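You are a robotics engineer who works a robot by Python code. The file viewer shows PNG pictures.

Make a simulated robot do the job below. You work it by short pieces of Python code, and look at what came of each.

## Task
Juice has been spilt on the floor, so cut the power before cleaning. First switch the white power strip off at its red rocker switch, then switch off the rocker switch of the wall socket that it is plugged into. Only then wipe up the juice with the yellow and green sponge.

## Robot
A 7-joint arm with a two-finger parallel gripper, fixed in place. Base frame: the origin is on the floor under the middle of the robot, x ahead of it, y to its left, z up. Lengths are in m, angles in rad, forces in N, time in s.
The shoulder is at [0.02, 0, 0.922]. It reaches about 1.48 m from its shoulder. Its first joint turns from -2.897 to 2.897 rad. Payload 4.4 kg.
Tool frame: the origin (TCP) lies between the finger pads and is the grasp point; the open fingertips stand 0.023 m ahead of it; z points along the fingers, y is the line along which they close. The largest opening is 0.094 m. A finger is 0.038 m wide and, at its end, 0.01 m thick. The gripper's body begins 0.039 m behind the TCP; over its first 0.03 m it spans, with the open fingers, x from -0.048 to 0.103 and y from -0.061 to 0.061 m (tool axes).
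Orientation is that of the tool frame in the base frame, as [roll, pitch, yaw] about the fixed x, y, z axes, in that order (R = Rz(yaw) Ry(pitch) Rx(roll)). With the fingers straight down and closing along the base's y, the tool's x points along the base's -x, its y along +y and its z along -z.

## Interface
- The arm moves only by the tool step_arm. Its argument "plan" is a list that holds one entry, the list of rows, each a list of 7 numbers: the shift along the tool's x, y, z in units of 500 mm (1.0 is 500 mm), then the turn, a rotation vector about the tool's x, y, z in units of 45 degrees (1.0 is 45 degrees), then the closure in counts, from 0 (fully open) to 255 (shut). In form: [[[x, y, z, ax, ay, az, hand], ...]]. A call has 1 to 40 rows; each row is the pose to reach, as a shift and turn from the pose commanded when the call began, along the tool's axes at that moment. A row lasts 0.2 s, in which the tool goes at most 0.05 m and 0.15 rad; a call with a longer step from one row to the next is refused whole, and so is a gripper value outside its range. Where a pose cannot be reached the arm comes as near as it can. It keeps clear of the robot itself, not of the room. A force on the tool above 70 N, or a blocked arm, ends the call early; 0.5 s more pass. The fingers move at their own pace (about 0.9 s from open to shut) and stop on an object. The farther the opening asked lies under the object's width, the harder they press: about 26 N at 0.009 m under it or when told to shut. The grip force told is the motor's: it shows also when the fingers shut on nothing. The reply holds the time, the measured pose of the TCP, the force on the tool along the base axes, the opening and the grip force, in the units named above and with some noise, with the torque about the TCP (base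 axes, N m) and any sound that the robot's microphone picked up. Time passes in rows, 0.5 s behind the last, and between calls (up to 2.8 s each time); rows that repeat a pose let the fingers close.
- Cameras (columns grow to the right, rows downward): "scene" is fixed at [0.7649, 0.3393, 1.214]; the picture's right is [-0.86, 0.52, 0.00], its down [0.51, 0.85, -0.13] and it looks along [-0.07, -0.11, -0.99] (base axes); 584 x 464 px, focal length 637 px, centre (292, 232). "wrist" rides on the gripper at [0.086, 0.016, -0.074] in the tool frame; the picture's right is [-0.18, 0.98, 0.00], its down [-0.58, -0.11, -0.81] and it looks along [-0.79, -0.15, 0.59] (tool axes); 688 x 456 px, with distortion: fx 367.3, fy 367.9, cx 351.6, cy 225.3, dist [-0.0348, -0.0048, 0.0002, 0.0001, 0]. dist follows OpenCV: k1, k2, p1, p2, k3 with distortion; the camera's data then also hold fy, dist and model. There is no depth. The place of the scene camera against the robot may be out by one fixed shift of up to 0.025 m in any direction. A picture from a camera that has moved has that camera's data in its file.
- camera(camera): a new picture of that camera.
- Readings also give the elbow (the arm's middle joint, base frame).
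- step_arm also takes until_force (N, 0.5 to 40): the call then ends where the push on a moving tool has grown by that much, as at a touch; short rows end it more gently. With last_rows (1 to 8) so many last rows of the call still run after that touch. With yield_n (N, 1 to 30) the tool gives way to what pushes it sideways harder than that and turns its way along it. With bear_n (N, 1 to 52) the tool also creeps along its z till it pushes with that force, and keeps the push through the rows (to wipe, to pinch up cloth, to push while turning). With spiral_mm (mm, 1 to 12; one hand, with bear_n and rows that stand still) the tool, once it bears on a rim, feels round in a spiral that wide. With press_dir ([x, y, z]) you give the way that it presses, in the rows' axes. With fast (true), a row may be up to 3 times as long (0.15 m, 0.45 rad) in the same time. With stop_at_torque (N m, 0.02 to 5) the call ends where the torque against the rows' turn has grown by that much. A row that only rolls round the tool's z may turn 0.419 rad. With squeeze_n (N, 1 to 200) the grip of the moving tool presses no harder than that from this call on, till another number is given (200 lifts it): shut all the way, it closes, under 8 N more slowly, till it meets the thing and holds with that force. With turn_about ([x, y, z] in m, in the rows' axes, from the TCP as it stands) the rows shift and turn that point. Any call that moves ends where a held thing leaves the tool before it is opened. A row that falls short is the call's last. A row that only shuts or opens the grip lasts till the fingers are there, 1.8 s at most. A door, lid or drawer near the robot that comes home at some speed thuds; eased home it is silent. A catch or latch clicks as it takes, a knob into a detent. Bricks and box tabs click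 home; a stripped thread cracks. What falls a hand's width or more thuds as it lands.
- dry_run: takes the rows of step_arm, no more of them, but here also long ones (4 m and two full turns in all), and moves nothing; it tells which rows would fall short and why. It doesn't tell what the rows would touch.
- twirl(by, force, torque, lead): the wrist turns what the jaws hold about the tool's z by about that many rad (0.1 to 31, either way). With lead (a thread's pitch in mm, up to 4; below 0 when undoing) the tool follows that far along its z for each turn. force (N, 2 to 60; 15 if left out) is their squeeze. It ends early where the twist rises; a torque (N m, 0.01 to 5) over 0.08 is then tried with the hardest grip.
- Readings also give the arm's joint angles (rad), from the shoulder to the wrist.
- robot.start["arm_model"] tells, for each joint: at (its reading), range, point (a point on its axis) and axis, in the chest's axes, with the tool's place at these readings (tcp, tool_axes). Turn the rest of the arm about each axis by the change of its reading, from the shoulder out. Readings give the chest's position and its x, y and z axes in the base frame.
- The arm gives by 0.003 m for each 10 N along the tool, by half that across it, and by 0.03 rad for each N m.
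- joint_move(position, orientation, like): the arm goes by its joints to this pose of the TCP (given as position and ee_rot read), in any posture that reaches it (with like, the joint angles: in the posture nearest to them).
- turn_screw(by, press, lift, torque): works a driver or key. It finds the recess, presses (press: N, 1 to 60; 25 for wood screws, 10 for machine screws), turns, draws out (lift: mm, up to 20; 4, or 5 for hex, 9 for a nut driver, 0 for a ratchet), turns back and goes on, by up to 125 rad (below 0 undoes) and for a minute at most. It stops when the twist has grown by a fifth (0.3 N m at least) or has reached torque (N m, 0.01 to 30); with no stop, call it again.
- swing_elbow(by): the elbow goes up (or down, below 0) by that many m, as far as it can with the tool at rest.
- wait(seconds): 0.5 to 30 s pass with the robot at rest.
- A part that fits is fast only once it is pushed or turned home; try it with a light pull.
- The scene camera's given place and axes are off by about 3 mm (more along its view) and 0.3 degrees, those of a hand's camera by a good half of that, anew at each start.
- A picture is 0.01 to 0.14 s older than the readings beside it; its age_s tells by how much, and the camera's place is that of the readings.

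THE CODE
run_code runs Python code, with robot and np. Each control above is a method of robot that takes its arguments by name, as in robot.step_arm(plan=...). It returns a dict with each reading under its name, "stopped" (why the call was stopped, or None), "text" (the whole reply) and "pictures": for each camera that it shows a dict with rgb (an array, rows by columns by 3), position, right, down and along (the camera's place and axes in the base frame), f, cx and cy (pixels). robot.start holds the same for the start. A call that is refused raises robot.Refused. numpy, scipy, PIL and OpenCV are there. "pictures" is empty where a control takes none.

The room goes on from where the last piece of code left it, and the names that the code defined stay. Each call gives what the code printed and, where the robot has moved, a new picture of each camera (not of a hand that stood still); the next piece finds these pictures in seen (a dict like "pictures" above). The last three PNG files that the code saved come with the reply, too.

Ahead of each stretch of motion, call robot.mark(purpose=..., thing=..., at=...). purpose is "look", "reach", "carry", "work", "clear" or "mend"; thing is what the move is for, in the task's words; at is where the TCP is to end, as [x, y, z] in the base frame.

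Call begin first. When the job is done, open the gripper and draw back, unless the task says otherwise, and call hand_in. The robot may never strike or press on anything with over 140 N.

Request:
begin()

```text
The code runs in /workdir/runs/start0.
time: 0.0
position: [0.857, -0.2271, 0.5694]
ee_rot: [3.141, -0.001, 3.141]
contact_force: [-0.4, 0.8, -1.3]
ft_torque: [0.01, -0.01, -0.02]
opening: 0.0941
finger_force: 0.0
joint angles: [0.265, 0.7, 0.429, 1.546, -0.002, 0.464, -0.265]
elbow: [0.5442, -0.1439, 1.2809]
chest position: [0.0004, 0.0003, 0.9227]
chest axes: [[1.0, 0.0, 0.0], [0.0, 1.0, 0.0], [0.0, 0.0, 1.0]]
at 0 s; pictures: scene, wrist
```

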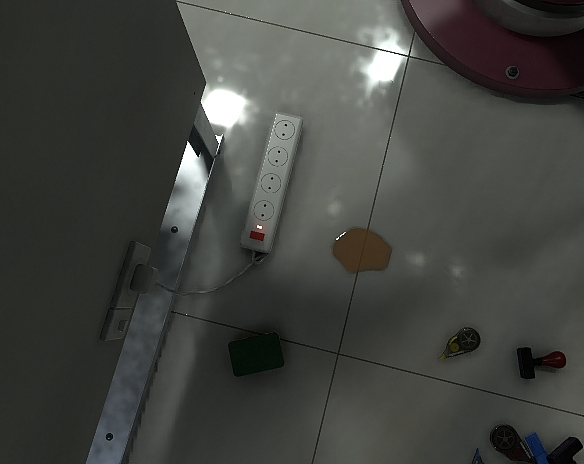

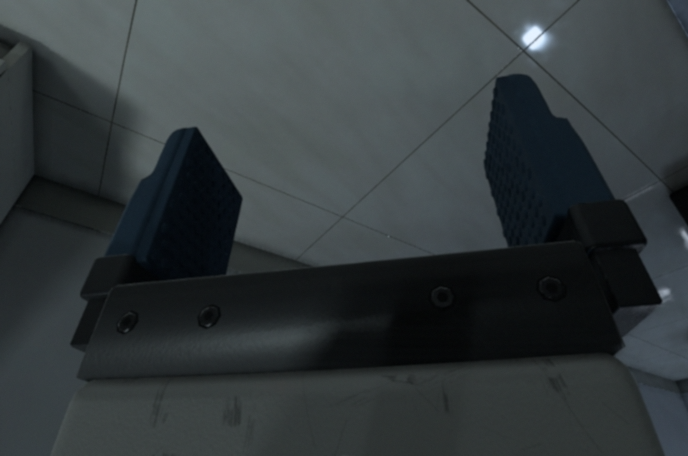

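```python
import numpy as np, cv2
from PIL import Image
s=robot.start
print(s.keys())
for k,v in s['pictures'].items():
    print(k,{a:b for a,b in v.items() if a!='rgb'})
print(s['arm_model'])
im=s['pictures']['scene']['rgb']
def enh(im,g=0.6):
    return (255*(im/255.)**g).astype(np.uint8)
Image.fromarray(enh(im)).resize((584*2,464*2),Image.LANCZOS).save('a.png')
Image.fromarray(enh(im,0.5)[220:360,80:200]).resize((120*7,140*7),Image.BICUBIC).save('b.png')
Image.fromarray(enh(im)[190:390,210:410]).resize((1000,1000),Image.BICUBIC).save('c.png')
```

```text
dict_keys(['stopped', 'text', 'time', 'position', 'ee_rot', 'contact_force', 'ft_torque', 'opening', 'finger_force', 'joint angles', 'elbow', 'chest position', 'chest axes', 'pictures', 'arm_model'])
scene {'position': array([0.7649, 0.3393, 1.214 ]), 'right': array([-0.8569,  0.5155,  0.    ]), 'down': array([ 0.5113,  0.8498, -0.1278]), 'along': array([-0.0659, -0.1095, -0.9918]), 'f': 637.4, 'cx': 292.0, 'cy': 232.0, 'age_s': 0.128}
wrist {'position': array([ 0.7708, -0.2106,  0.643 ]), 'right': array([1.848e-01, 9.827e-01, 1.000e-04]), 'down': array([ 0.5811, -0.1094,  0.8065]), 'along': array([ 0.7926, -0.149 , -0.5913]), 'f': 367.3, 'cx': 351.6, 'cy': 225.3, 'fy': 367.9, 'dist': array([-0.0348, -0.0048,  0.0002,  0.0001,  0.    ]), 'model': 'radial', 'age_s': 0.114}
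{'at': [0.26529, 0.7004, 0.42953, 1.54654, -0.00087, 0.46496, -0.26459], 'range': [[-2.86234, 2.86234], [-1.46608, 2.05949], [-0.45379, 1.65806], [0.03491, 2.56563], [-2.86234, 2.86234], [-2.00713, 2.00713], [-3.00197, 3.00197]], 'point': [[0.02, 0.0, -0.2219], [0.02, 0.0, 0.0], [0.2302, -0.0571, 0.2584], [0.5453, -0.1428, 0.3584], [0.674, -0.1777, 0.2019], [0.8577, -0.2276, -0.1773], [0.8577, -0.2277, -0.2473]], 'axis': [[0.0, 0.0, -1.0], [0.2622, 0.965, 0.0], [0.2622, 0.965, 0.0], [0.2622, 0.965, 0.0], [0.4329, -0.1176, -0.8937], [0.2615, 0.9652, -0.0004], [0.0001, -0.0004, -1.0]], 'slides': [False, False, False, False, False, False, False], 'tcp': [0.8577, -0.2277, -0.3543], 'tool_axes': [[-1.0, -0.0001, -0.0001], [-0.0001, 1.0, -0.0004], [0.0001, -0.0004, -1.0]]}
at 0 s; pictures: a.png, b.png, c.png
```

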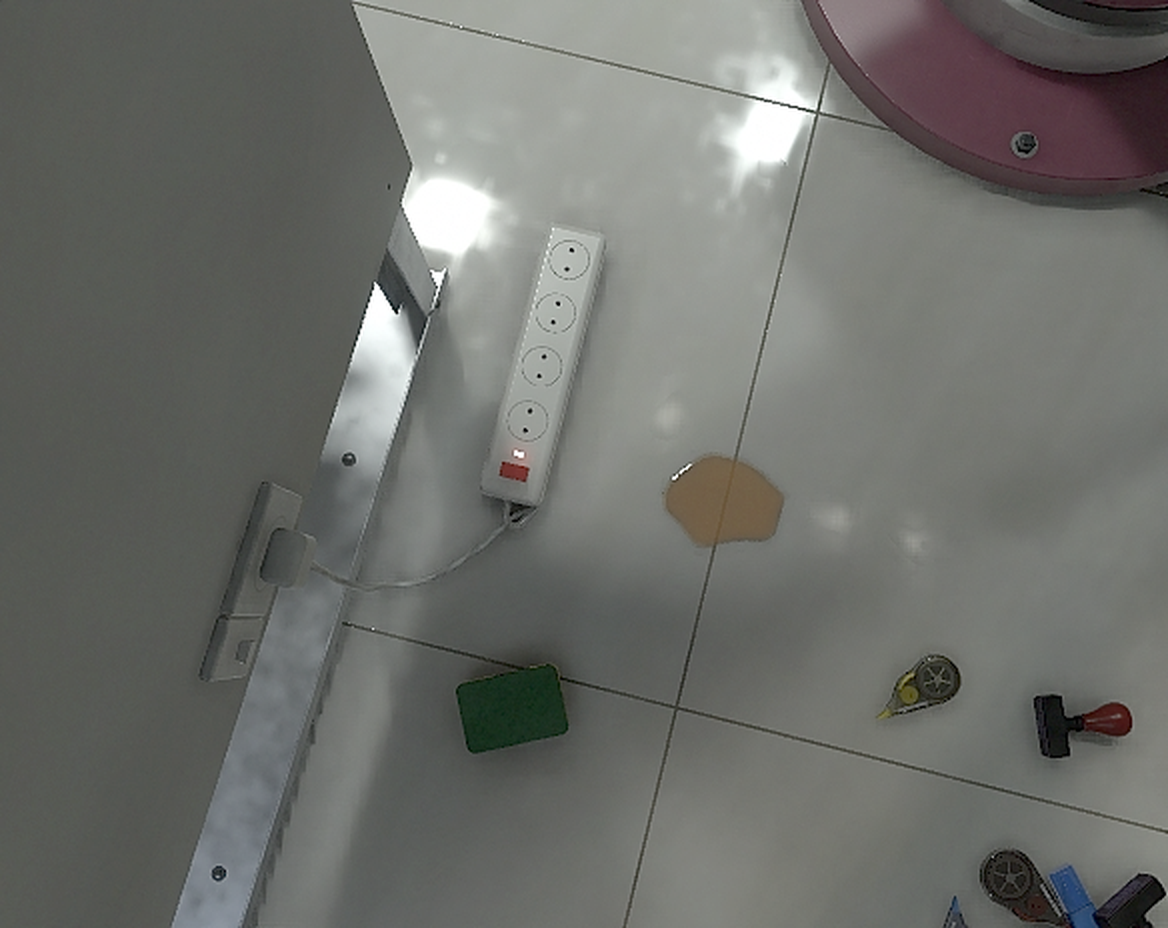

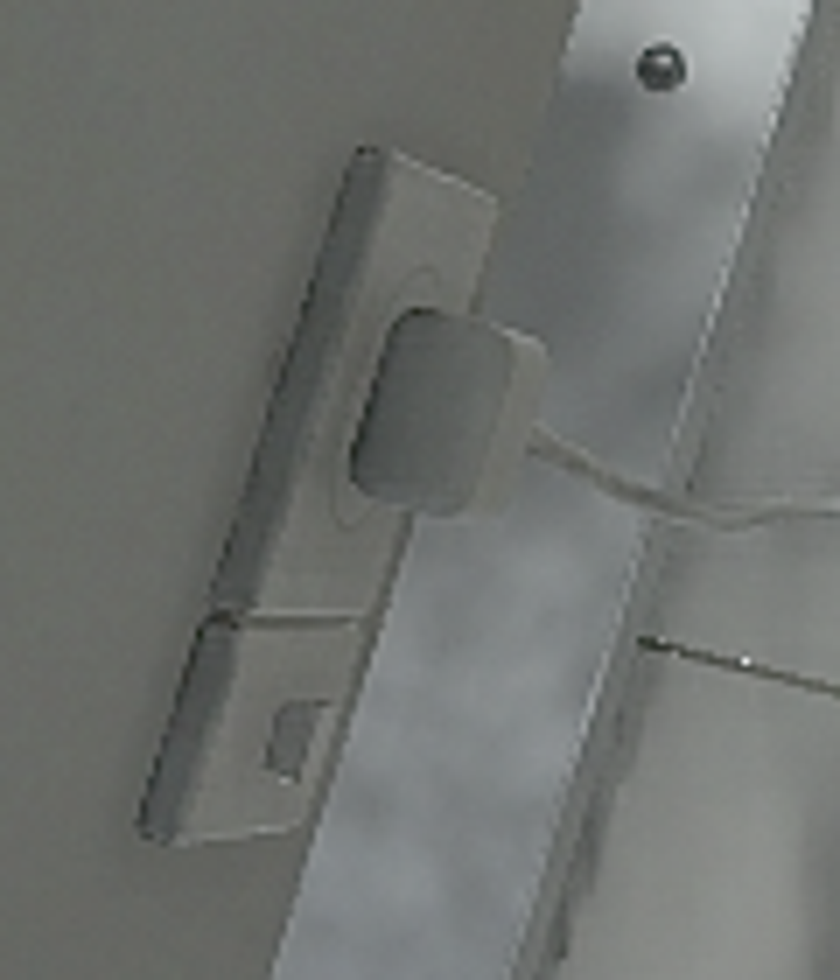

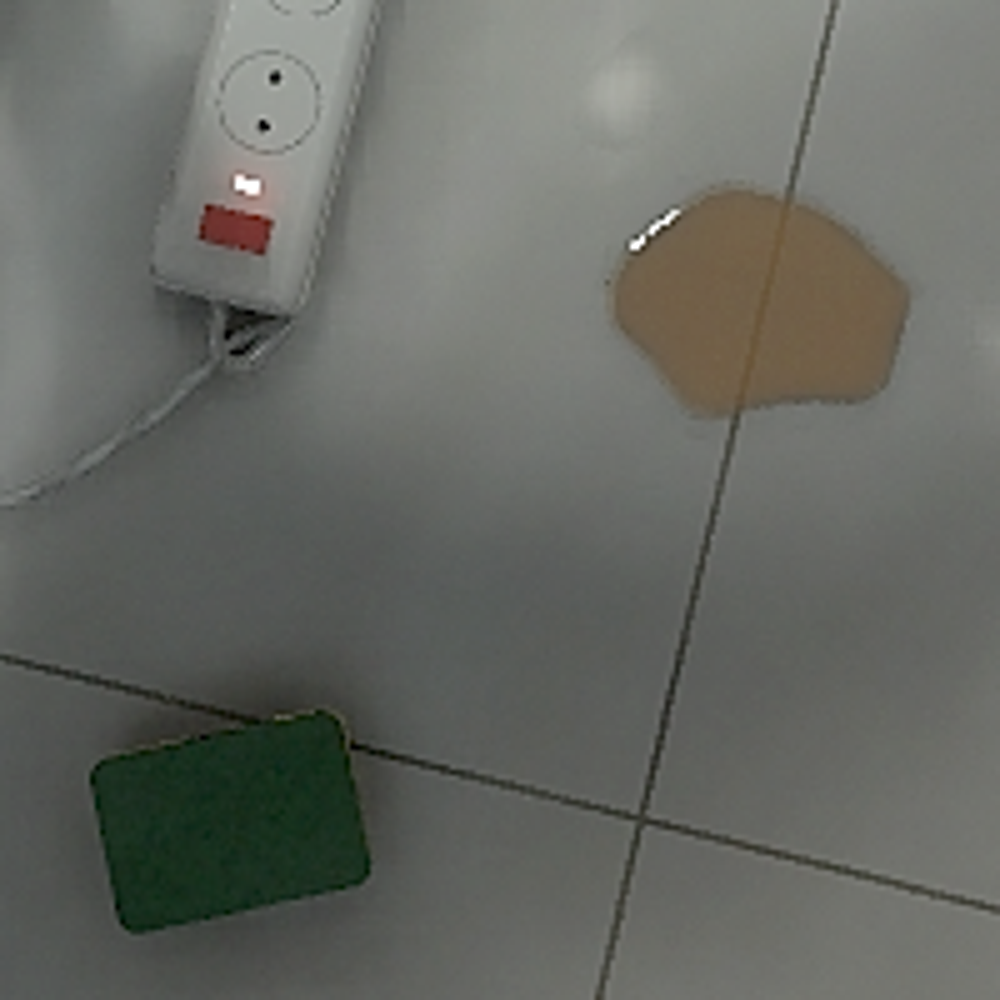

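```python
def ray(cam,u,v):
    if 'dist' in cam:
        K=np.array([[cam['f'],0,cam['cx']],[0,cam['fy'],cam['cy']],[0,0,1]])
        p=cv2.undistortPoints(np.array([[[u,v]]],float),K,np.array(cam['dist']))[0,0]
    else:
        p=np.array([(u-cam['cx'])/cam['f'],(v-cam['cy'])/cam['f']])
    d=p[0]*cam['right']+p[1]*cam['down']+cam['along']
    return np.array(cam['position']),d/np.linalg.norm(d)
def onz(cam,u,v,z):
    o,d=ray(cam,u,v); return o+d*(z-o[2])/d[2]
def proj(cam,P):
    q=np.array(P)-cam['position']; x,y,z=q@cam['right'],q@cam['down'],q@cam['along']
    x/=z;y/=z
    if 'dist' in cam:
        k1,k2,p1,p2,k3=cam['dist']; r2=x*x+y*y; f=1+k1*r2+k2*r2*r2
        x,y=x*f+2*p1*x*y+p2*(r2+2*x*x),y*f+p1*(r2+2*y*y)+2*p2*x*y
        return np.array([cam['cx']+cam['f']*x,cam['cy']+cam['fy']*y])
    return np.array([cam['cx']+cam['f']*x,cam['cy']+cam['f']*y])
np.set_printoptions(precision=4,suppress=True)
sc=s['pictures']['scene']
for n,(u,v,z) in dict(rocker=(257,235.5,.04),lamp=(259.5,227,.04),s1=(284.5,130,.04),s4=(263.7,210.3,.04),spill=(362,250,0),sp=(256,354,.03),sp1=(228,342.5,.03),sp2=(278,331.5,.03),sp3=(285,366,.03),sp4=(235,377,.03),foot1=(223,135,0),foot2=(171,312,0),foot3=(125,463,0),w1=(188,142,0),w2=(86,463,0),w3=(206,82,0),w4=(177,2,0),tape=(462,343,0),stamp=(540,361,0)).items():
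    print(n,onz(sc,u,v,z))
def avg(camn,n=12):
    ims=[]
    for i in range(n):
        r=robot.camera(camera=camn); ims.append(r['pictures'][camn]['rgb'].astype(float))
    c=dict(r['pictures'][camn]); c['rgb']=np.mean(ims,0); return c
sc0=avg('scene',16)
print(r if False else '')
def crop(c,x0,y0,x1,y1,name,k=None,g=0.6,norm=True):
    a=c['rgb'][y0:y1,x0:x1].astype(float)
    if norm:
        lo,hi=np.percentile(a,0.2),np.percentile(a,99.7); a=np.clip((a-lo)/(hi-lo),0,1)
    else: a=a/255
    k=k or max(1,int(1000/max(x1-x0,y1-y0)))
    a=cv2.resize(a.astype(np.float32),None,fx=k,fy=k,interpolation=cv2.INTER_CUBIC)
    Image.fromarray((255*np.clip(a,0,1)**g).astype(np.uint8)).save(name); return k
print(crop(sc0,90,230,170,350,'a.png',g=.8),crop(sc0,235,215,285,265,'b.png',g=1),crop(sc0,150,40,250,200,'c.png',g=.5))
```

```text
rocker [0.7459 0.1818 0.04  ]
lamp [0.7338 0.1705 0.04  ]
s1 [0.5985 0.0353 0.04  ]
s4 [0.7111 0.1475 0.04  ]
spill [0.5874 0.3041 0.    ]
sp [0.8585 0.3673 0.03  ]
sp1 [0.8919 0.323  0.03  ]
sp2 [0.8032 0.3531 0.03  ]
sp3 [0.8242 0.4131 0.03  ]
sp4 [0.9122 0.383  0.03  ]
foot1 [ 0.7013 -0.0285  0.    ]
foot2 [0.9588 0.218  0.    ]
foot3 [1.1671 0.4135 0.    ]
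w1 [ 0.767  -0.0517  0.    ]
w2 [1.2284 0.3766 0.    ]
w3 [ 0.6758 -0.1392  0.    ]
w4 [ 0.6419 -0.3143  0.    ]
tape [0.519 0.55  0.   ]
stamp [0.412  0.6531 0.    ]

8 20 6
at 0 s; pictures: a.png, b.png, c.png
```

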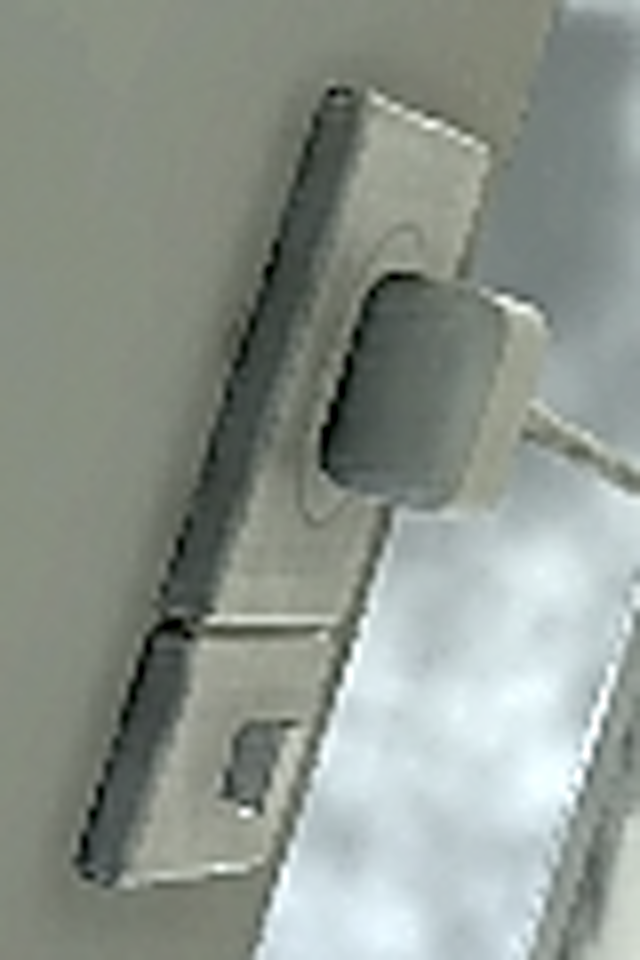

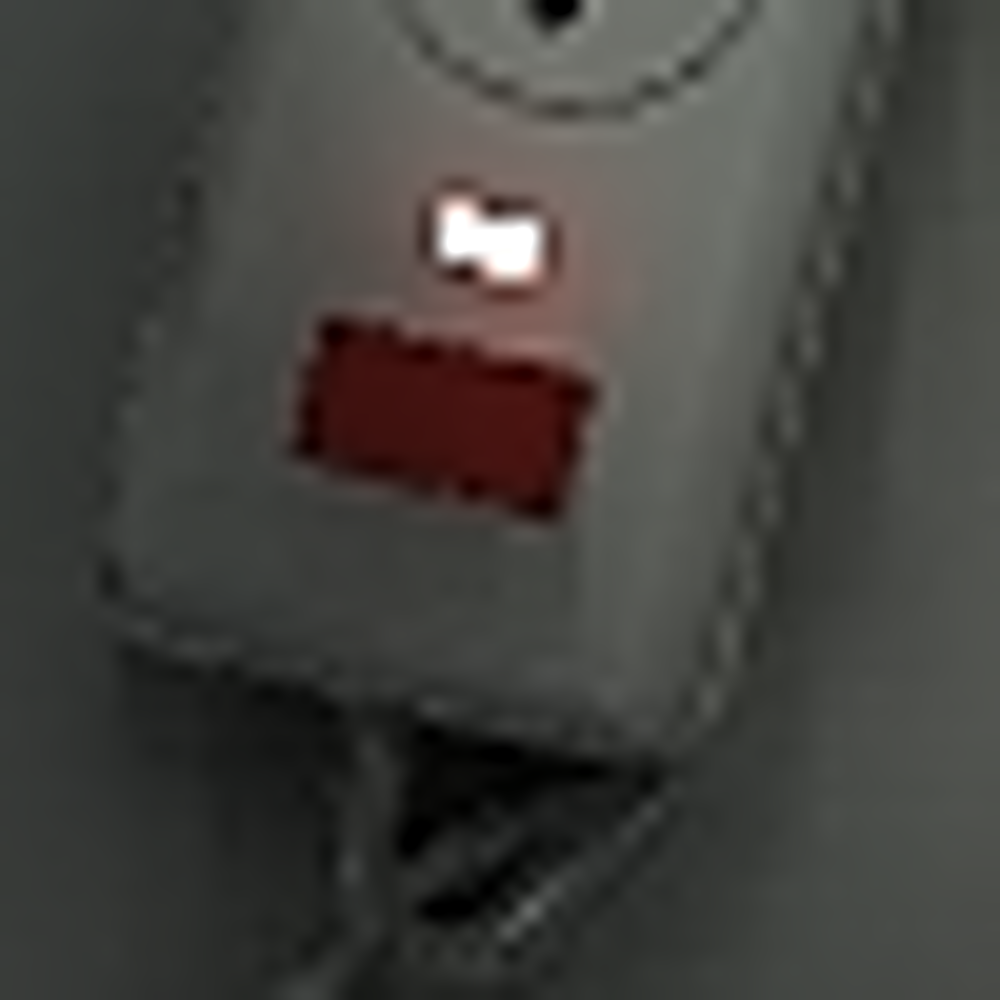

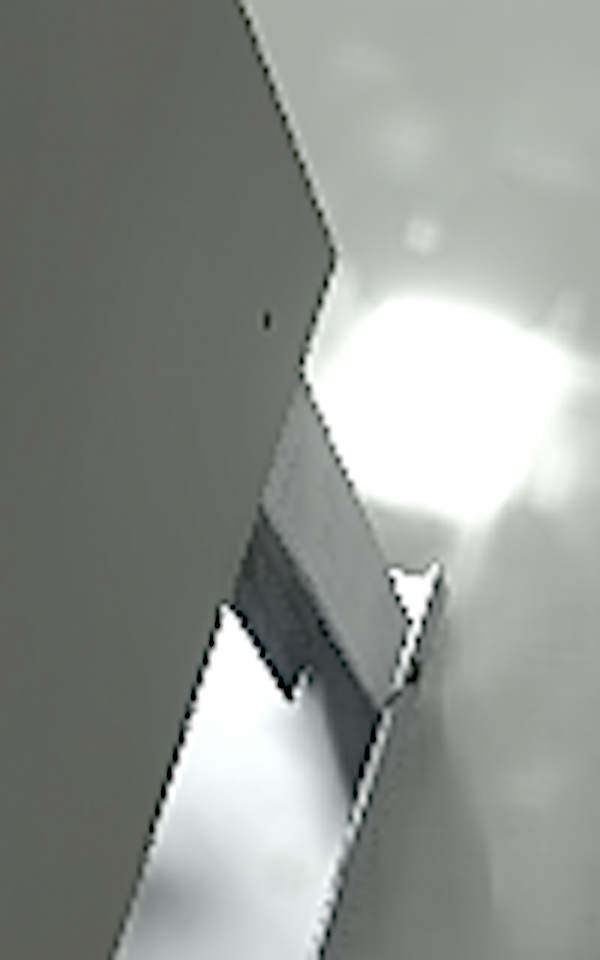

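```python
a=onz(sc,223,135,0.03); b=onz(sc,122.5,463,0.03)
t=(b-a)/np.linalg.norm(b-a); n=np.array([-t[1],t[0],0]); print(a,b,t,n,np.degrees(np.arctan2(t[1],t[0])))
def onplane(cam,u,v,p0,nn):
    o,d=ray(cam,u,v); return o+d*((p0-o)@nn)/(d@nn)
for off in (0.0,0.013,0.023):
  print('off',off)
  for nm,(u,v) in dict(corner=(206,82),edge=(177,2),bl=(86,463),tl=(0,0),l=(0,232),ll=(0,463),rock=(122,325.5),ptop=(136,241),pbot=(151,249),p2t=(105,340.5),p2b=(122.5,338),plug=(135,277)).items():
    P=onplane(sc,u,v,a+n*off,n); print(' ',nm,P,round((P-a)@t,3))
w0=avg('wrist',8)
crop(w0,0,0,688,456,'a.png',k=2,g=.6)
crop(sc0,0,0,584,464,'b.png',k=2,g=.5)
```

```text
[ 0.7029 -0.0195  0.03  ] [1.161  0.4093 0.03  ] [0.7301 0.6833 0.    ] [-0.6833  0.7301  0.    ] 43.1056872074624
off 0.0
  corner [ 0.6971 -0.0249  0.2899] -0.008
  edge [ 0.6962 -0.0257  0.5361] -0.009
  bl [1.1164 0.3676 0.2934] 0.566
  tl [0.8186 0.0889 0.8526] 0.159
  l [0.9157 0.1797 0.7562] 0.292
  ll [1.0627 0.3174 0.6101] 0.493
  rock [0.9722 0.2326 0.3326] 0.369
  ptop [0.8893 0.1551 0.3955] 0.255
  pbot [0.8902 0.1559 0.3054] 0.257
  p2t [0.9857 0.2453 0.3929] 0.387
  p2b [0.9857 0.2452 0.3086] 0.387
  plug [0.9224 0.186  0.3446] 0.301
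off 0.013
  corner [ 0.7011 -0.0033  0.3447] 0.01
  edge [ 0.7003 -0.0041  0.5763] 0.009
  bl [1.0955 0.3659 0.348 ] 0.55
  tl [0.8155 0.1037 0.874 ] 0.166
  l [0.9068 0.1892 0.7833] 0.291
  ll [1.0451 0.3187 0.6458] 0.481
  rock [0.9599 0.2389 0.3848] 0.364
  ptop [0.8819 0.166  0.444 ] 0.257
  pbot [0.8828 0.1668 0.3592] 0.259
  p2t [0.9726 0.2508 0.4415] 0.382
  p2b [0.9726 0.2508 0.3622] 0.382
  plug [0.913  0.1951 0.3961] 0.3
off 0.023
  corner [0.7042 0.0133 0.3868] 0.023
  edge [0.7034 0.0126 0.6071] 0.022
  bl [1.0795 0.3646 0.3899] 0.537
  tl [0.813  0.1151 0.8905] 0.172
  l [0.8999 0.1965 0.8041] 0.291
  ll [1.0315 0.3197 0.6733] 0.472
  rock [0.9505 0.2438 0.425 ] 0.361
  ptop [0.8763 0.1744 0.4813] 0.259
  pbot [0.8771 0.1751 0.4006] 0.26
  p2t [0.9626 0.2551 0.4789] 0.377
  p2b [0.9625 0.2551 0.4035] 0.377
  plug [0.9059 0.2021 0.4357] 0.3
at 0 s; pictures: a.png, b.png
```

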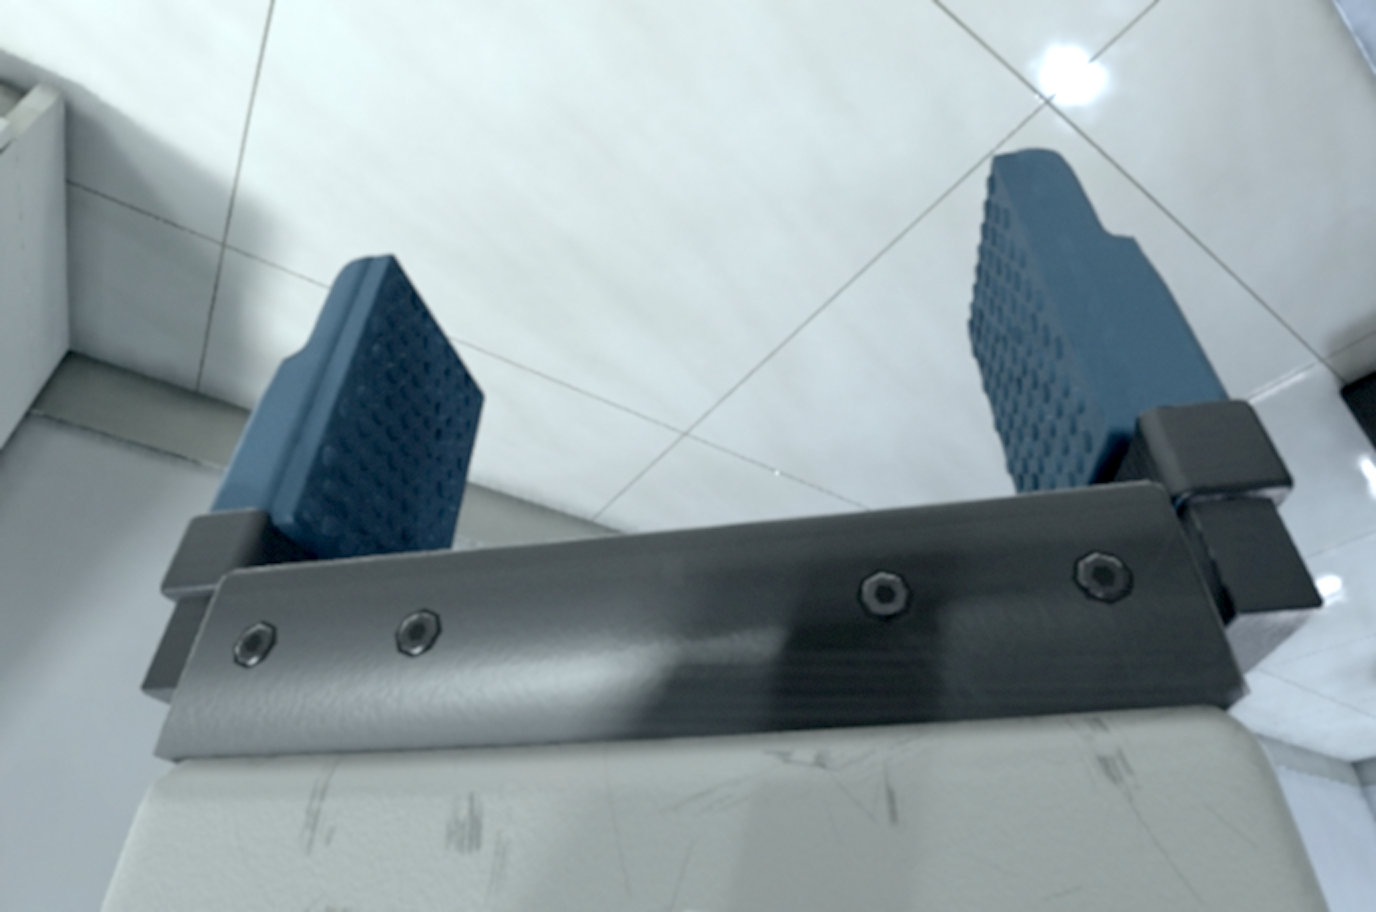

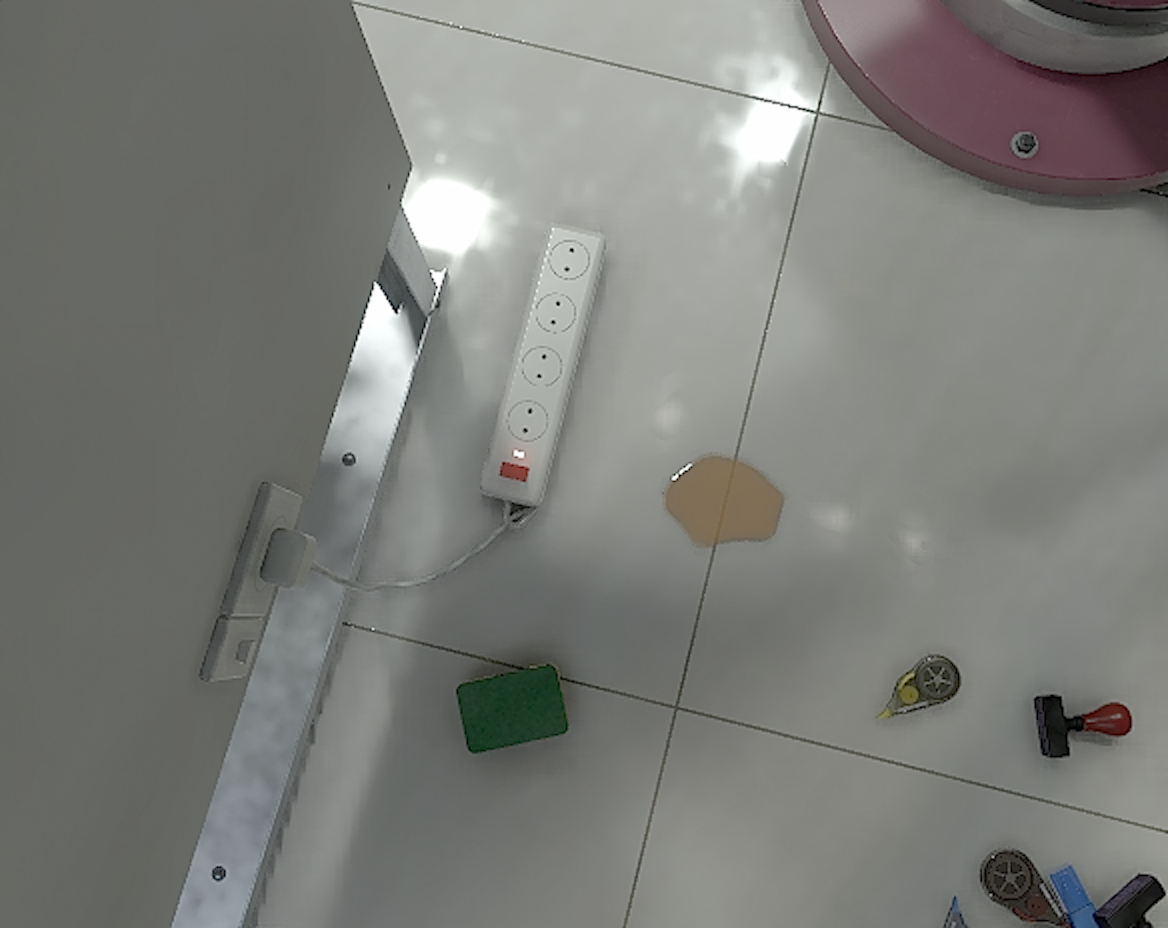

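```python
from scipy.spatial.transform import Rotation as Rot, Slerp
from scipy.interpolate import CubicSpline, PchipInterpolator
Z=np.array([0,0,1.])
st={'p':np.array(s['position'],float),'R':Rot.from_euler('xyz',s['ee_rot']).as_matrix(),'g':0}
def frame(x,z):
    z=np.array(z,float); z/=np.linalg.norm(z); x=np.array(x,float); x=x-(x@z)*z; x/=np.linalg.norm(x)
    return np.stack([x,np.cross(z,x),z],1)
def torows(P,Rs,G):
    return [list(map(float,np.r_[st['R'].T@(p-st['p'])/0.5,Rot.from_matrix(st['R'].T@R).as_rotvec()/(np.pi/4),round(g)])) for p,R,g in zip(P,Rs,G)]
def path(wps,v=0.04,w=0.12,ease=True,nmin=2):
    # wps: list of (p,R,g); smooth curve through them
    W=[(st['p'],st['R'],st['g'])]+[(np.array(p,float),R,g) for p,R,g in wps]
    d=[max(np.linalg.norm(b[0]-a[0])/v,Rot.from_matrix(a[1].T@b[1]).magnitude()/w,1e-3) for a,b in zip(W,W[1:])]
    u=np.r_[0,np.cumsum(d)]
    cs=CubicSpline(u,[x[0] for x in W],bc_type='natural'); sl=Slerp(u,Rot.from_matrix([x[1] for x in W]))
    N=max(nmin,int(np.ceil(u[-1]))+(2 if ease else 0))
    while True:
        wt=np.ones(N)
        if ease and N>=5: wt[0]=wt[-1]=.35; wt[1]=wt[-2]=.72
        q=np.clip(np.cumsum(wt)/wt.sum()*u[-1],0,u[-1])
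        P=cs(q); Rs=sl(q).as_matrix(); G=np.interp(q,u,[x[2] for x in W])
        dp=np.linalg.norm(np.diff(np.vstack([st['p'],P]),axis=0),axis=1).max()
        if dp<=min(0.049,v*1.2): break
        N+=1
    return P,Rs,G
def upd(r,g=None):
    st['p']=np.array(r['position'],float); st['R']=Rot.from_euler('xyz',r['ee_rot']).as_matrix()
    if g is not None: st['g']=g
def go(PRG,**kw):
    P,Rs,G=PRG
    r=robot.step_arm(plan=[torows(P,Rs,G)],**kw)
    if r['stopped'] or 'bear_n' in kw: upd(r,G[-1])
    else: st['p'],st['R'],st['g']=np.array(P[-1]),Rs[-1],G[-1]
    print(r['text']); return r
def down(az): return frame([-np.cos(np.radians(az)),-np.sin(np.radians(az)),0],-Z)
p1=path([([0.62,-0.19,0.57],down(3),0),([0.50,-0.03,0.55],down(15),0),([0.53,0.13,0.44],down(32),0),([0.62,0.12,0.22],down(43),0)])
print(len(p1[0])); print(p1[0])
for k in (6,10,14,len(p1[0])):
    r=robot.dry_run(plan=[torows(*p1)[:k]]); print({a:b for a,b in r.items() if a!='pictures'})
```

```text
24
[[ 0.8425 -0.2273  0.5694]
 [ 0.8128 -0.2275  0.5695]
 [ 0.7719 -0.2267  0.5696]
 [ 0.7318 -0.2236  0.5697]
 [ 0.6928 -0.2172  0.5698]
 [ 0.6554 -0.2064  0.5699]
 [ 0.6199 -0.19    0.57  ]
 [ 0.5869 -0.1673  0.5699]
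 [ 0.5573 -0.1392  0.5689]
 [ 0.5323 -0.1067  0.566 ]
 [ 0.5131 -0.071   0.5604]
 [ 0.5007 -0.0332  0.551 ]
 [ 0.496   0.0055  0.5371]
 [ 0.498   0.0431  0.5189]
 [ 0.5052  0.0777  0.4966]
 [ 0.5162  0.107   0.4707]
 [ 0.5293  0.1291  0.4416]
 [ 0.5433  0.1424  0.4096]
 [ 0.5578  0.1477  0.3751]
 [ 0.5727  0.1466  0.3388]
 [ 0.5879  0.1407  0.3009]
 [ 0.6034  0.1316  0.2621]
 [ 0.6146  0.1239  0.2338]
 [ 0.62    0.12    0.22  ]]
{'stopped': None, 'text': 'every row is in reach', 'every row is in reach': ''}
{'stopped': None, 'text': 'every row is in reach', 'every row is in reach': ''}
{'stopped': None, 'text': 'every row is in reach', 'every row is in reach': ''}
{'stopped': None, 'text': 'every row is in reach', 'every row is in reach': ''}
at 0 s; pictures: scene, wrist
```

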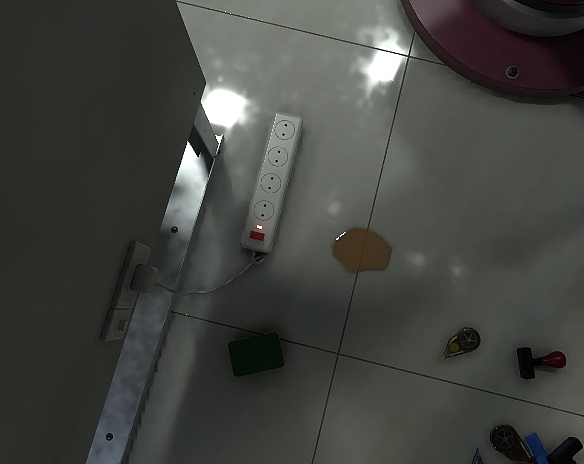

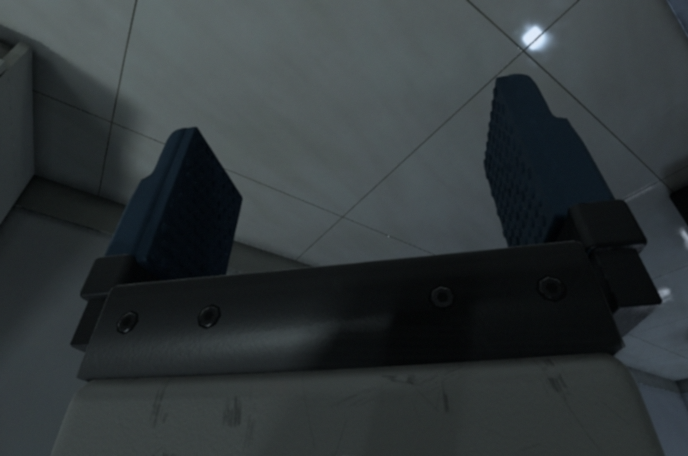

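```python
robot.mark(purpose="reach",thing="red rocker switch of the white power strip",at=[0.746,0.182,0.08])
p1=path([([0.62,-0.19,0.57],down(3),0),([0.50,-0.03,0.55],down(15),0),([0.545,0.135,0.41],down(35),0)])
print(p1[0])
r=go(p1)
w1=avg('wrist',6); sc1=avg('scene',6)
crop(w1,0,0,688,456,'a.png',k=2,g=.7)
```

```text
[[ 0.8429 -0.2275  0.5693]
 [ 0.8139 -0.2282  0.5692]
 [ 0.7739 -0.2281  0.5691]
 [ 0.7347 -0.2256  0.569 ]
 [ 0.6965 -0.2196  0.5691]
 [ 0.6598 -0.2091  0.5694]
 [ 0.6248 -0.1928  0.5699]
 [ 0.592  -0.17    0.5705]
 [ 0.5623 -0.1417  0.5705]
 [ 0.5368 -0.1097  0.5685]
 [ 0.5167 -0.0757  0.5635]
 [ 0.503  -0.0416  0.5544]
 [ 0.4968 -0.0089  0.54  ]
 [ 0.4977  0.0219  0.5205]
 [ 0.5042  0.0511  0.497 ]
 [ 0.515   0.0791  0.4705]
 [ 0.5287  0.1063  0.4418]
 [ 0.5396  0.1256  0.4205]
 [ 0.545   0.135   0.41  ]]
time: 4.3
position: [0.5437, 0.134, 0.4088]
ee_rot: [3.141, -0.001, -2.534]
contact_force: [-0.5, 0.1, 0.3]
ft_torque: [0.0, -0.01, -0.01]
opening: 0.0941
finger_force: 0.0
joint angles: [-0.248, 0.675, 0.675, 1.887, -0.031, -0.096, -0.328]
elbow: [0.5553, 0.1369, 1.2112]
joints allow a turn about the tool's z of: [6.109, -5.411]
chest position: [0.0004, 0.0003, 0.9227]
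chest axes: [[1.0, 0.0001, 0.0], [-0.0001, 1.0, 0.0], [0.0, 0.0, 1.0]]
at 4 s; pictures: scene, wrist, a.png
```

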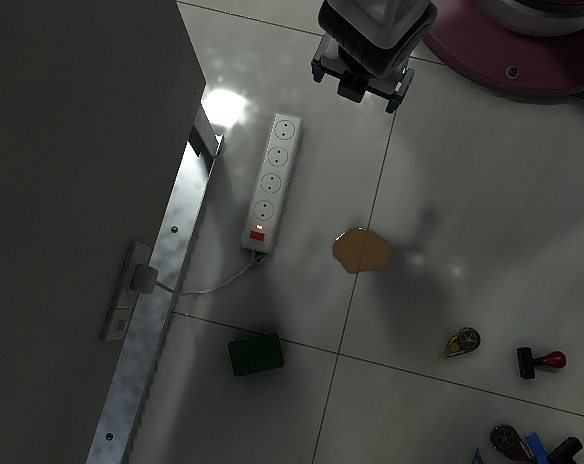

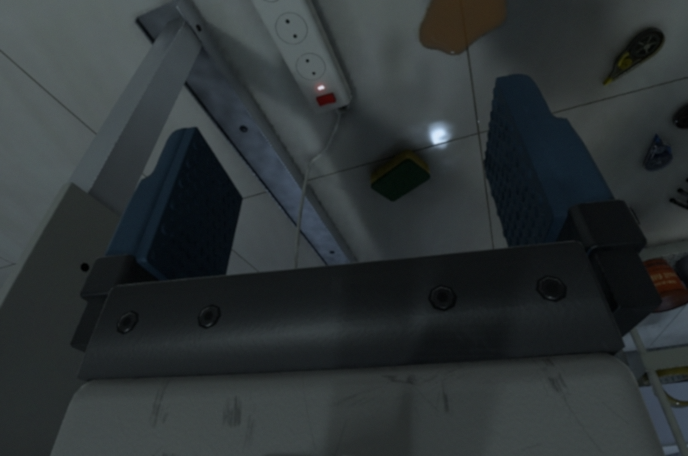

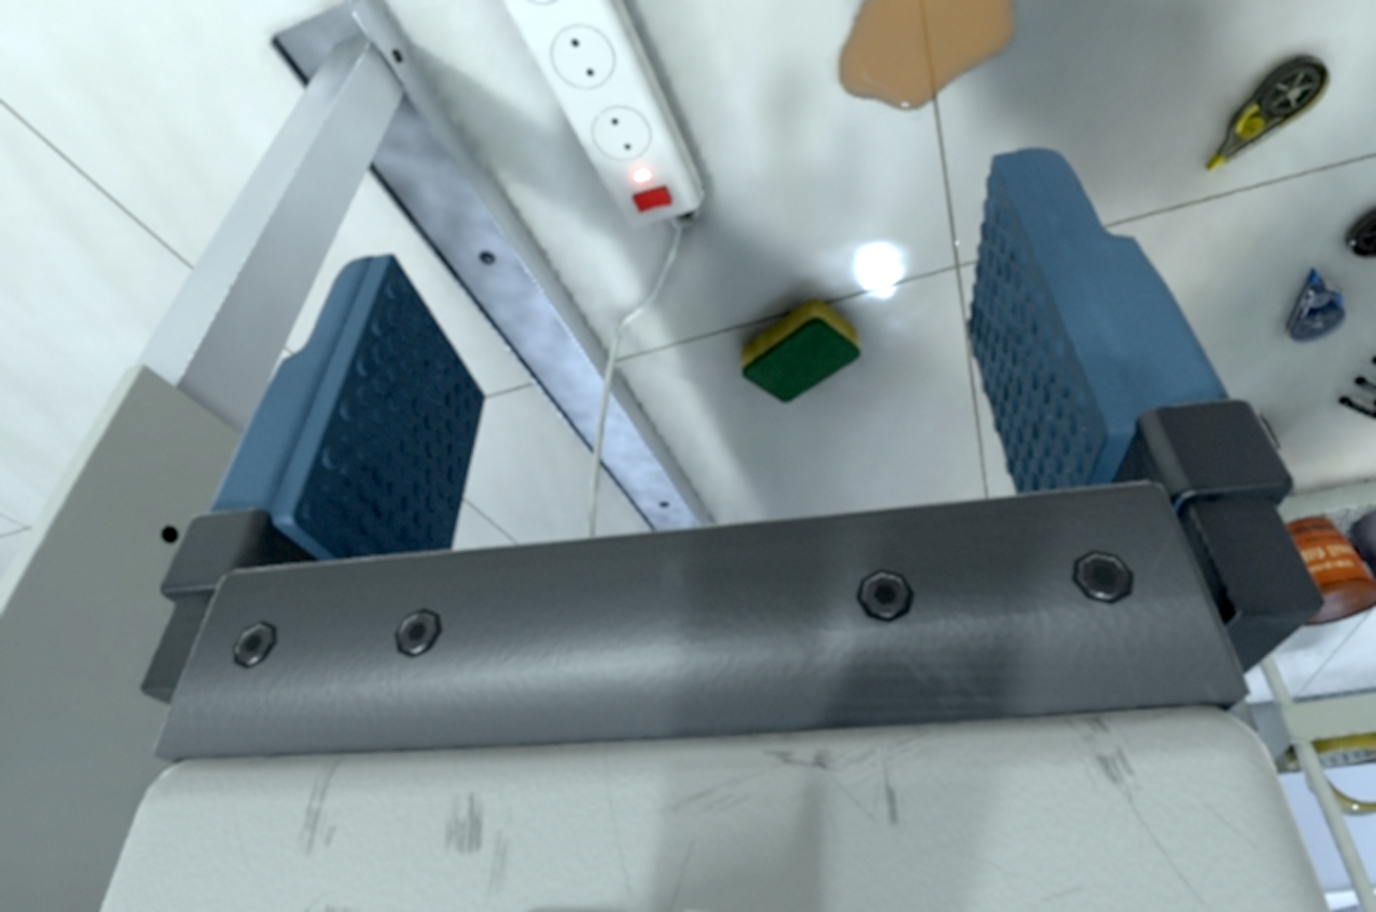

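```python
from scipy.optimize import least_squares
def blob(c,u,v,r=3,dark=True):
    g=c['rgb'].mean(2)
    for _ in range(3):
        u0,v0=int(round(u)),int(round(v)); a=g[v0-r:v0+r+1,u0-r:u0+r+1]
        a=(np.median(a)-a) if dark else (a-np.median(a)); a=np.clip(a-0.3*a.max(),0,None)
        yy,xx=np.mgrid[-r:r+1,-r:r+1]; u,v=u0+(a*xx).sum()/a.sum(),v0+(a*yy).sum()/a.sum()
    return (u,v)
def tri(obs):
    A=np.zeros((3,3));b=np.zeros(3)
    for c,uv in obs:
        o,d=ray(c,*uv); M=np.eye(3)-np.outer(d,d); A+=M; b+=M@o
    P=np.linalg.solve(A,b); return P,[np.round(proj(c,P)-uv,1) for c,uv in obs]
M={'h1':(blob(sc0,262.3,214.6),blob(w1,313.5,73)),'h2':(blob(sc0,264.5,205),blob(w1,307,60.5)),
'h3':(blob(sc0,269.3,187.7),blob(w1,295,36)),'h4':(blob(sc0,271.7,178),blob(w1,287.3,21)),
'scr1':(blob(sc0,174,229.5,6),blob(w1,243.5,128.5,6)),'scr2':(blob(sc0,109,436.5,6),blob(w1,331.5,252,4)),
'bscr':(blob(sc0,194.2,93),blob(w1,84.5,267,7)),'corner':((205.5,82),(71.3,182.5)),'cross':((338.3,353.7),(479,132.3)),'tip':((438.3,358.7),(604,84)),'lamp':(blob(sc0,259,226.5,5,False),blob(w1,320.5,87.5,7,False))}
for k,(x,y) in M.items(): print(k,np.round(x,1),np.round(y,1),*tri([(sc0,x),(w1,y)]))
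for y in (-.047,.047,-.057,.057):
  for x in (-.019,.019):
    print(proj(sc1,np.array(r['position'])+st['R']@[x,y,.023]),proj(w1,np.array(r['position'])+st['R']@[x,y,.023]))
crop(sc1,300,0,440,130,'a.png',g=.6); crop(w1,300,70,360,120,'b.png',g=.8); crop(w1,360,110,500,210,'c.png',g=.6)
```

```text
h1 [262.3 214.7] [313.3  72.9] [0.7179 0.1579 0.061 ] [array([0.7, 0.4]), array([-1.2,  0.1])]
h2 [264.6 205.1] [307.   60.3] [0.7051 0.1451 0.0614] [array([0.8, 0.5]), array([-1.4,  0.1])]
h3 [269.2 187.6] [294.6  35.8] [0.6813 0.122  0.0636] [array([0.8, 0.6]), array([-1.6,  0.1])]
h4 [271.6 177.9] [287.1  21. ] [0.6682 0.1091 0.0648] [array([0.9, 0.7]), array([-2. ,  0.1])]
scr1 [173.3 229.9] [242.9 128.4] [0.8744 0.0923 0.0233] [array([1.2, 1.2]), array([-2.2,  0.1])]
scr2 [109.  436.2] [331.6 251.8] [1.1626 0.3578 0.0175] [array([0.7, 0.5]), array([-0.7,  0.1])]
bscr [194.  93.] [ 84.6 266.9] [0.7255 0.0165 0.3673] [array([1.7, 3.7]), array([-10. ,   0.7])]
corner [205.5  82. ] [ 71.3 182.5] [ 0.7009 -0.0064  0.3215] [array([1.7, 4. ]), array([-11.1,  -0.4])]
cross [338.3 353.7] [479.  132.3] [0.7304 0.4441 0.018 ] [array([-1. , -0.2]), array([ 1.3, -0.3])]
tip [438.3 358.7] [604  84] [0.5804 0.545  0.0258] [array([-2.2,  0.1]), array([ 3.2, -1.1])]
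lamp [259.  226.6] [320.6  87.2] [0.7341 0.1735 0.0597] [array([0.7, 0.4]), array([-1.1,  0.1])]
[316.5315  95.8373] [251.5179 196.9488]
[327.8057  71.1058] [205.3363 122.8528]
[380.7951 123.3288] [489.7916 165.0558]
[391.8011  98.3146] [503.4391  72.6531]
[309.7379  92.931 ] [228.8897 200.049 ]
[321.0403  68.2293] [178.0194 127.7957]
[387.6749 126.2719] [517.6135 161.4254]
[398.652  101.2273] [539.0016  67.1479]
at 4 s; pictures: a.png, b.png, c.png
```

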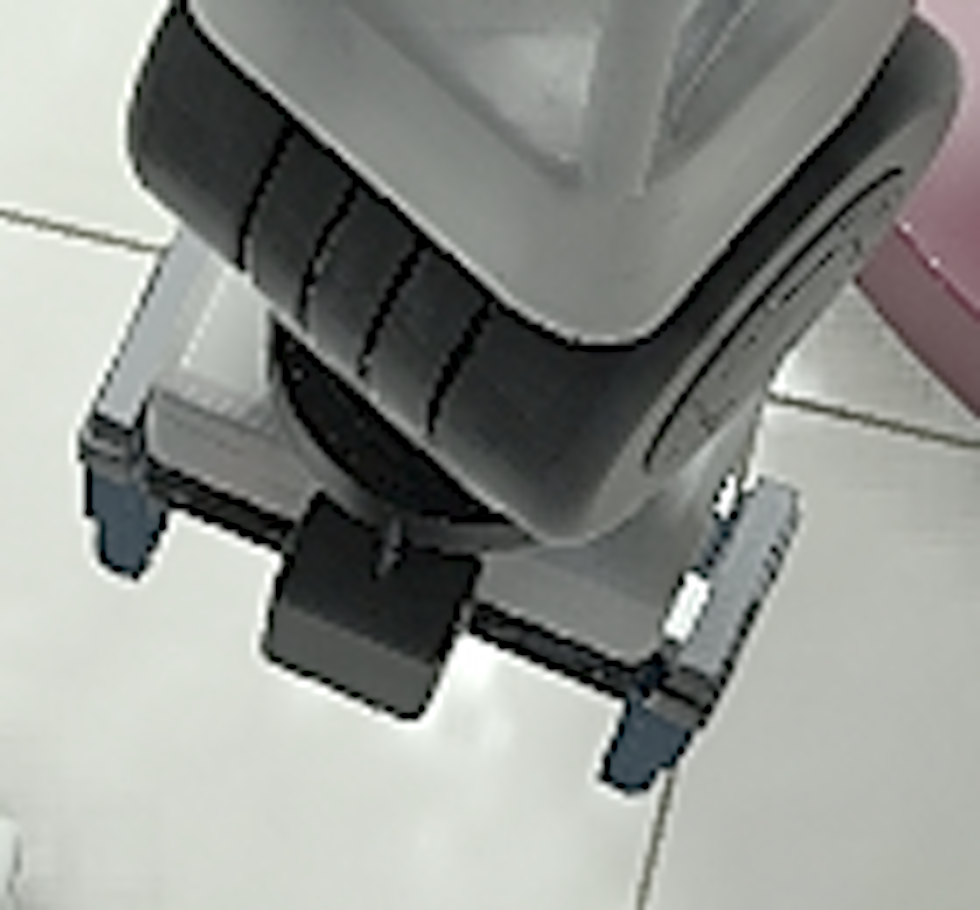

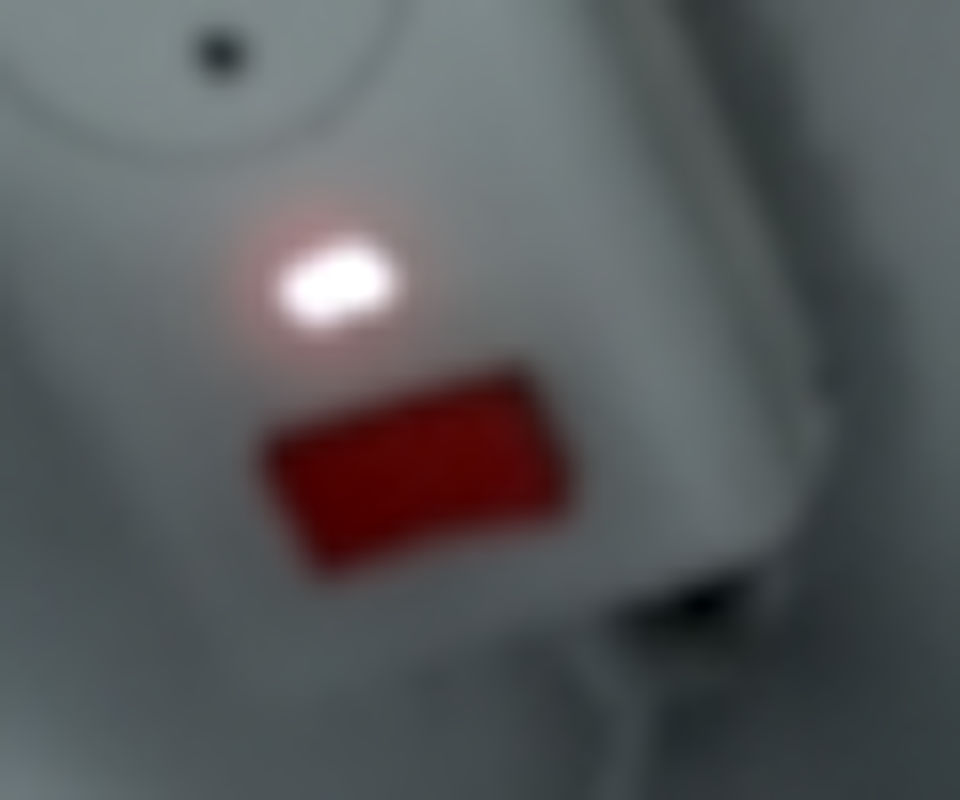

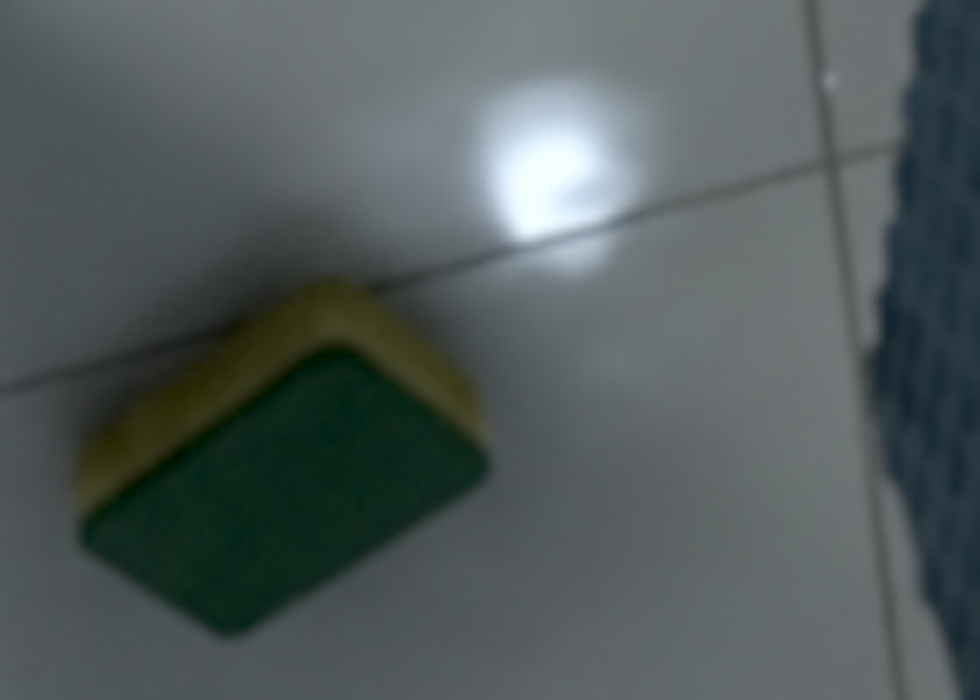

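```python
w1['R']=Rot.from_euler('xyz',r['ee_rot']).as_matrix(); w1['tcp']=np.array(r['position'])
def adj(c,x):
    c=dict(c)
    if 'dist' in c:
        dp=c['R']@x[6:9]; dR=Rot.from_rotvec(c['R']@x[9:12]).as_matrix()
    else:
        dp=x[0:3]; dR=Rot.from_rotvec(x[3:6]).as_matrix()
    c['position']=c['position']+dp
    for k in ('right','down','along'): c[k]=dR@c[k]
    return c
OBS={k:[(sc0,np.array(a_)),(w1,np.array(b_))] for k,(a_,b_) in M.items()}
OBS['cross'][1]=(w1,np.array([478.2,132.7]))
ZP={'cross':(0,.0005),'scr1':(.004,.003),'scr2':(.004,.003),'tip':(.008,.004)}
KN=[(sc1,w1['tcp']+w1['R']@[-.019,-.047,.023],(320,82),1.5),(sc1,w1['tcp']+w1['R']@[-.019,.047,.023],(385.3,110.5),1.5),
(w1,w1['tcp']+w1['R']@[.019,-.047,.023],(196,127),4),(w1,w1['tcp']+w1['R']@[-.019,-.047,.023],(242,198),4),(w1,w1['tcp']+w1['R']@[.019,.047,.023],(497,77),4),(w1,w1['tcp']+w1['R']@[-.019,.047,.023],(484,164),4)]
def bundle():
    ks=list(OBS); x0=np.r_[np.zeros(12),np.concatenate([tri(OBS[k])[0] for k in ks])]
    def f(x):
        e=list(x[:12]/np.r_[[.015]*3,[.004]*3,[.002]*3,[.003]*3])
        for i,k in enumerate(ks):
            P=x[12+3*i:15+3*i]
            for c,uv in OBS[k]: e+=list((proj(adj(c,x),P)-uv)/(0.5 if 'dist' not in c else 0.8))
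            if k in ZP: e.append((P[2]-ZP[k][0])/ZP[k][1])
        for c,P,uv,sg in KN: e+=list((proj(adj(c,x),P)-uv)/sg)
        return np.array(e)
    o=least_squares(f,x0); print('cost',o.cost,o.x[:12])
    PT={k:o.x[12+3*i:15+3*i] for i,k in enumerate(ks)}
    for k in ks: print(k,PT[k],[np.round(proj(adj(c,o.x),PT[k])-uv,1) for c,uv in OBS[k]])
    return o.x[:12],PT
X,PT=bundle()
S=adj(sc0,X)
print('rocker',tri([(S,(256.8,235.4)),(adj(w1,X),(325.8,99))]))
```

```text
cost 3.5358948976785998 [ 0.0119  0.0097 -0.0065  0.0014 -0.0002  0.0001 -0.0005  0.0023  0.0011
 -0.0002 -0.     -0.0005]
h1 [0.7301 0.1652 0.0365] [array([-0., -0.]), array([ 0.1, -0. ])]
h2 [0.7171 0.1518 0.0359] [array([0., 0.]), array([-0.,  0.])]
h3 [0.6928 0.1278 0.0364] [array([-0., -0.]), array([ 0., -0.])]
h4 [0.6794 0.1143 0.0365] [array([0., 0.]), array([-0.1,  0. ])]
scr1 [0.8886 0.0978 0.0035] [array([ 0., -0.]), array([-0. ,  0.1])]
scr2 [1.1778 0.368  0.0044] [array([0., 0.]), array([-0.1, -0.1])]
bscr [0.7369 0.0207 0.3588] [array([-0.1, -0.2]), array([ 0.3, -0. ])]
corner [ 0.7119 -0.0032  0.3103] [array([0.1, 0.2]), array([-0.2,  0. ])]
cross [ 0.7411  0.4577 -0.    ] [array([-0.2, -0.1]), array([ 0.5, -0. ])]
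tip [0.587  0.5605 0.0082] [array([ 0.2, -0. ]), array([-0.3,  0.1])]
lamp [0.7465 0.1813 0.0361] [array([0., 0.]), array([-0.1,  0. ])]
rocker (array([0.7585, 0.1937, 0.0399]), [array([-0., -0.]), array([-0.,  0.])])
at 4 s; pictures: none, as the robot has not moved
```

```python
ts=np.array([np.cos(np.radians(45.1)),np.sin(np.radians(45.1)),0]); ns=np.array([-ts[1],ts[0],0])
rk=np.array([0.7585,0.1937,0.04])
tgt=rk+ns*0.011; tgt[2]=0.112
def look(r,n=6):
    c=avg('wrist',n); c['R']=Rot.from_euler('xyz',r['ee_rot']).as_matrix(); c['tcp']=np.array(r['position']); return c
robot.mark(purpose="reach",thing="red rocker switch of the white power strip",at=tgt.tolist())
r=go(path([([0.68,0.195,0.24],down(43),220),(tgt,down(45.1),255)]))
w2=look(r)
crop(w2,0,0,688,456,'a.png',k=2,g=.7)
u,v=proj(adj(w2,X),rk); print(u,v)
u=int(u);v=int(v); print(u-70,max(0,v-55),crop(w2,u-70,max(0,v-55),u+70,v+75,'b.png',g=.6))
```

```text
time: 7.2
position: [0.7519, 0.2006, 0.1104]
ee_rot: [3.138, 0.002, -2.358]
contact_force: [-0.2, 0.0, -0.2]
ft_torque: [0.02, -0.01, -0.02]
opening: 0.0
finger_force: 20.9
joint angles: [-0.267, 1.241, 0.581, 1.201, 0.019, 0.119, -0.534]
elbow: [0.6331, 0.1673, 0.8992]
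joints allow a turn about the tool's z of: [3.491, -2.443]
chest position: [0.0004, 0.0003, 0.9227]
chest axes: [[1.0, 0.0, 0.0], [0.0, 1.0, 0.0], [0.0, 0.0, 1.0]]
322.72489813792487 78.62654063905921
252 23 7
at 7 s; pictures: scene, wrist, a.png, b.png
```

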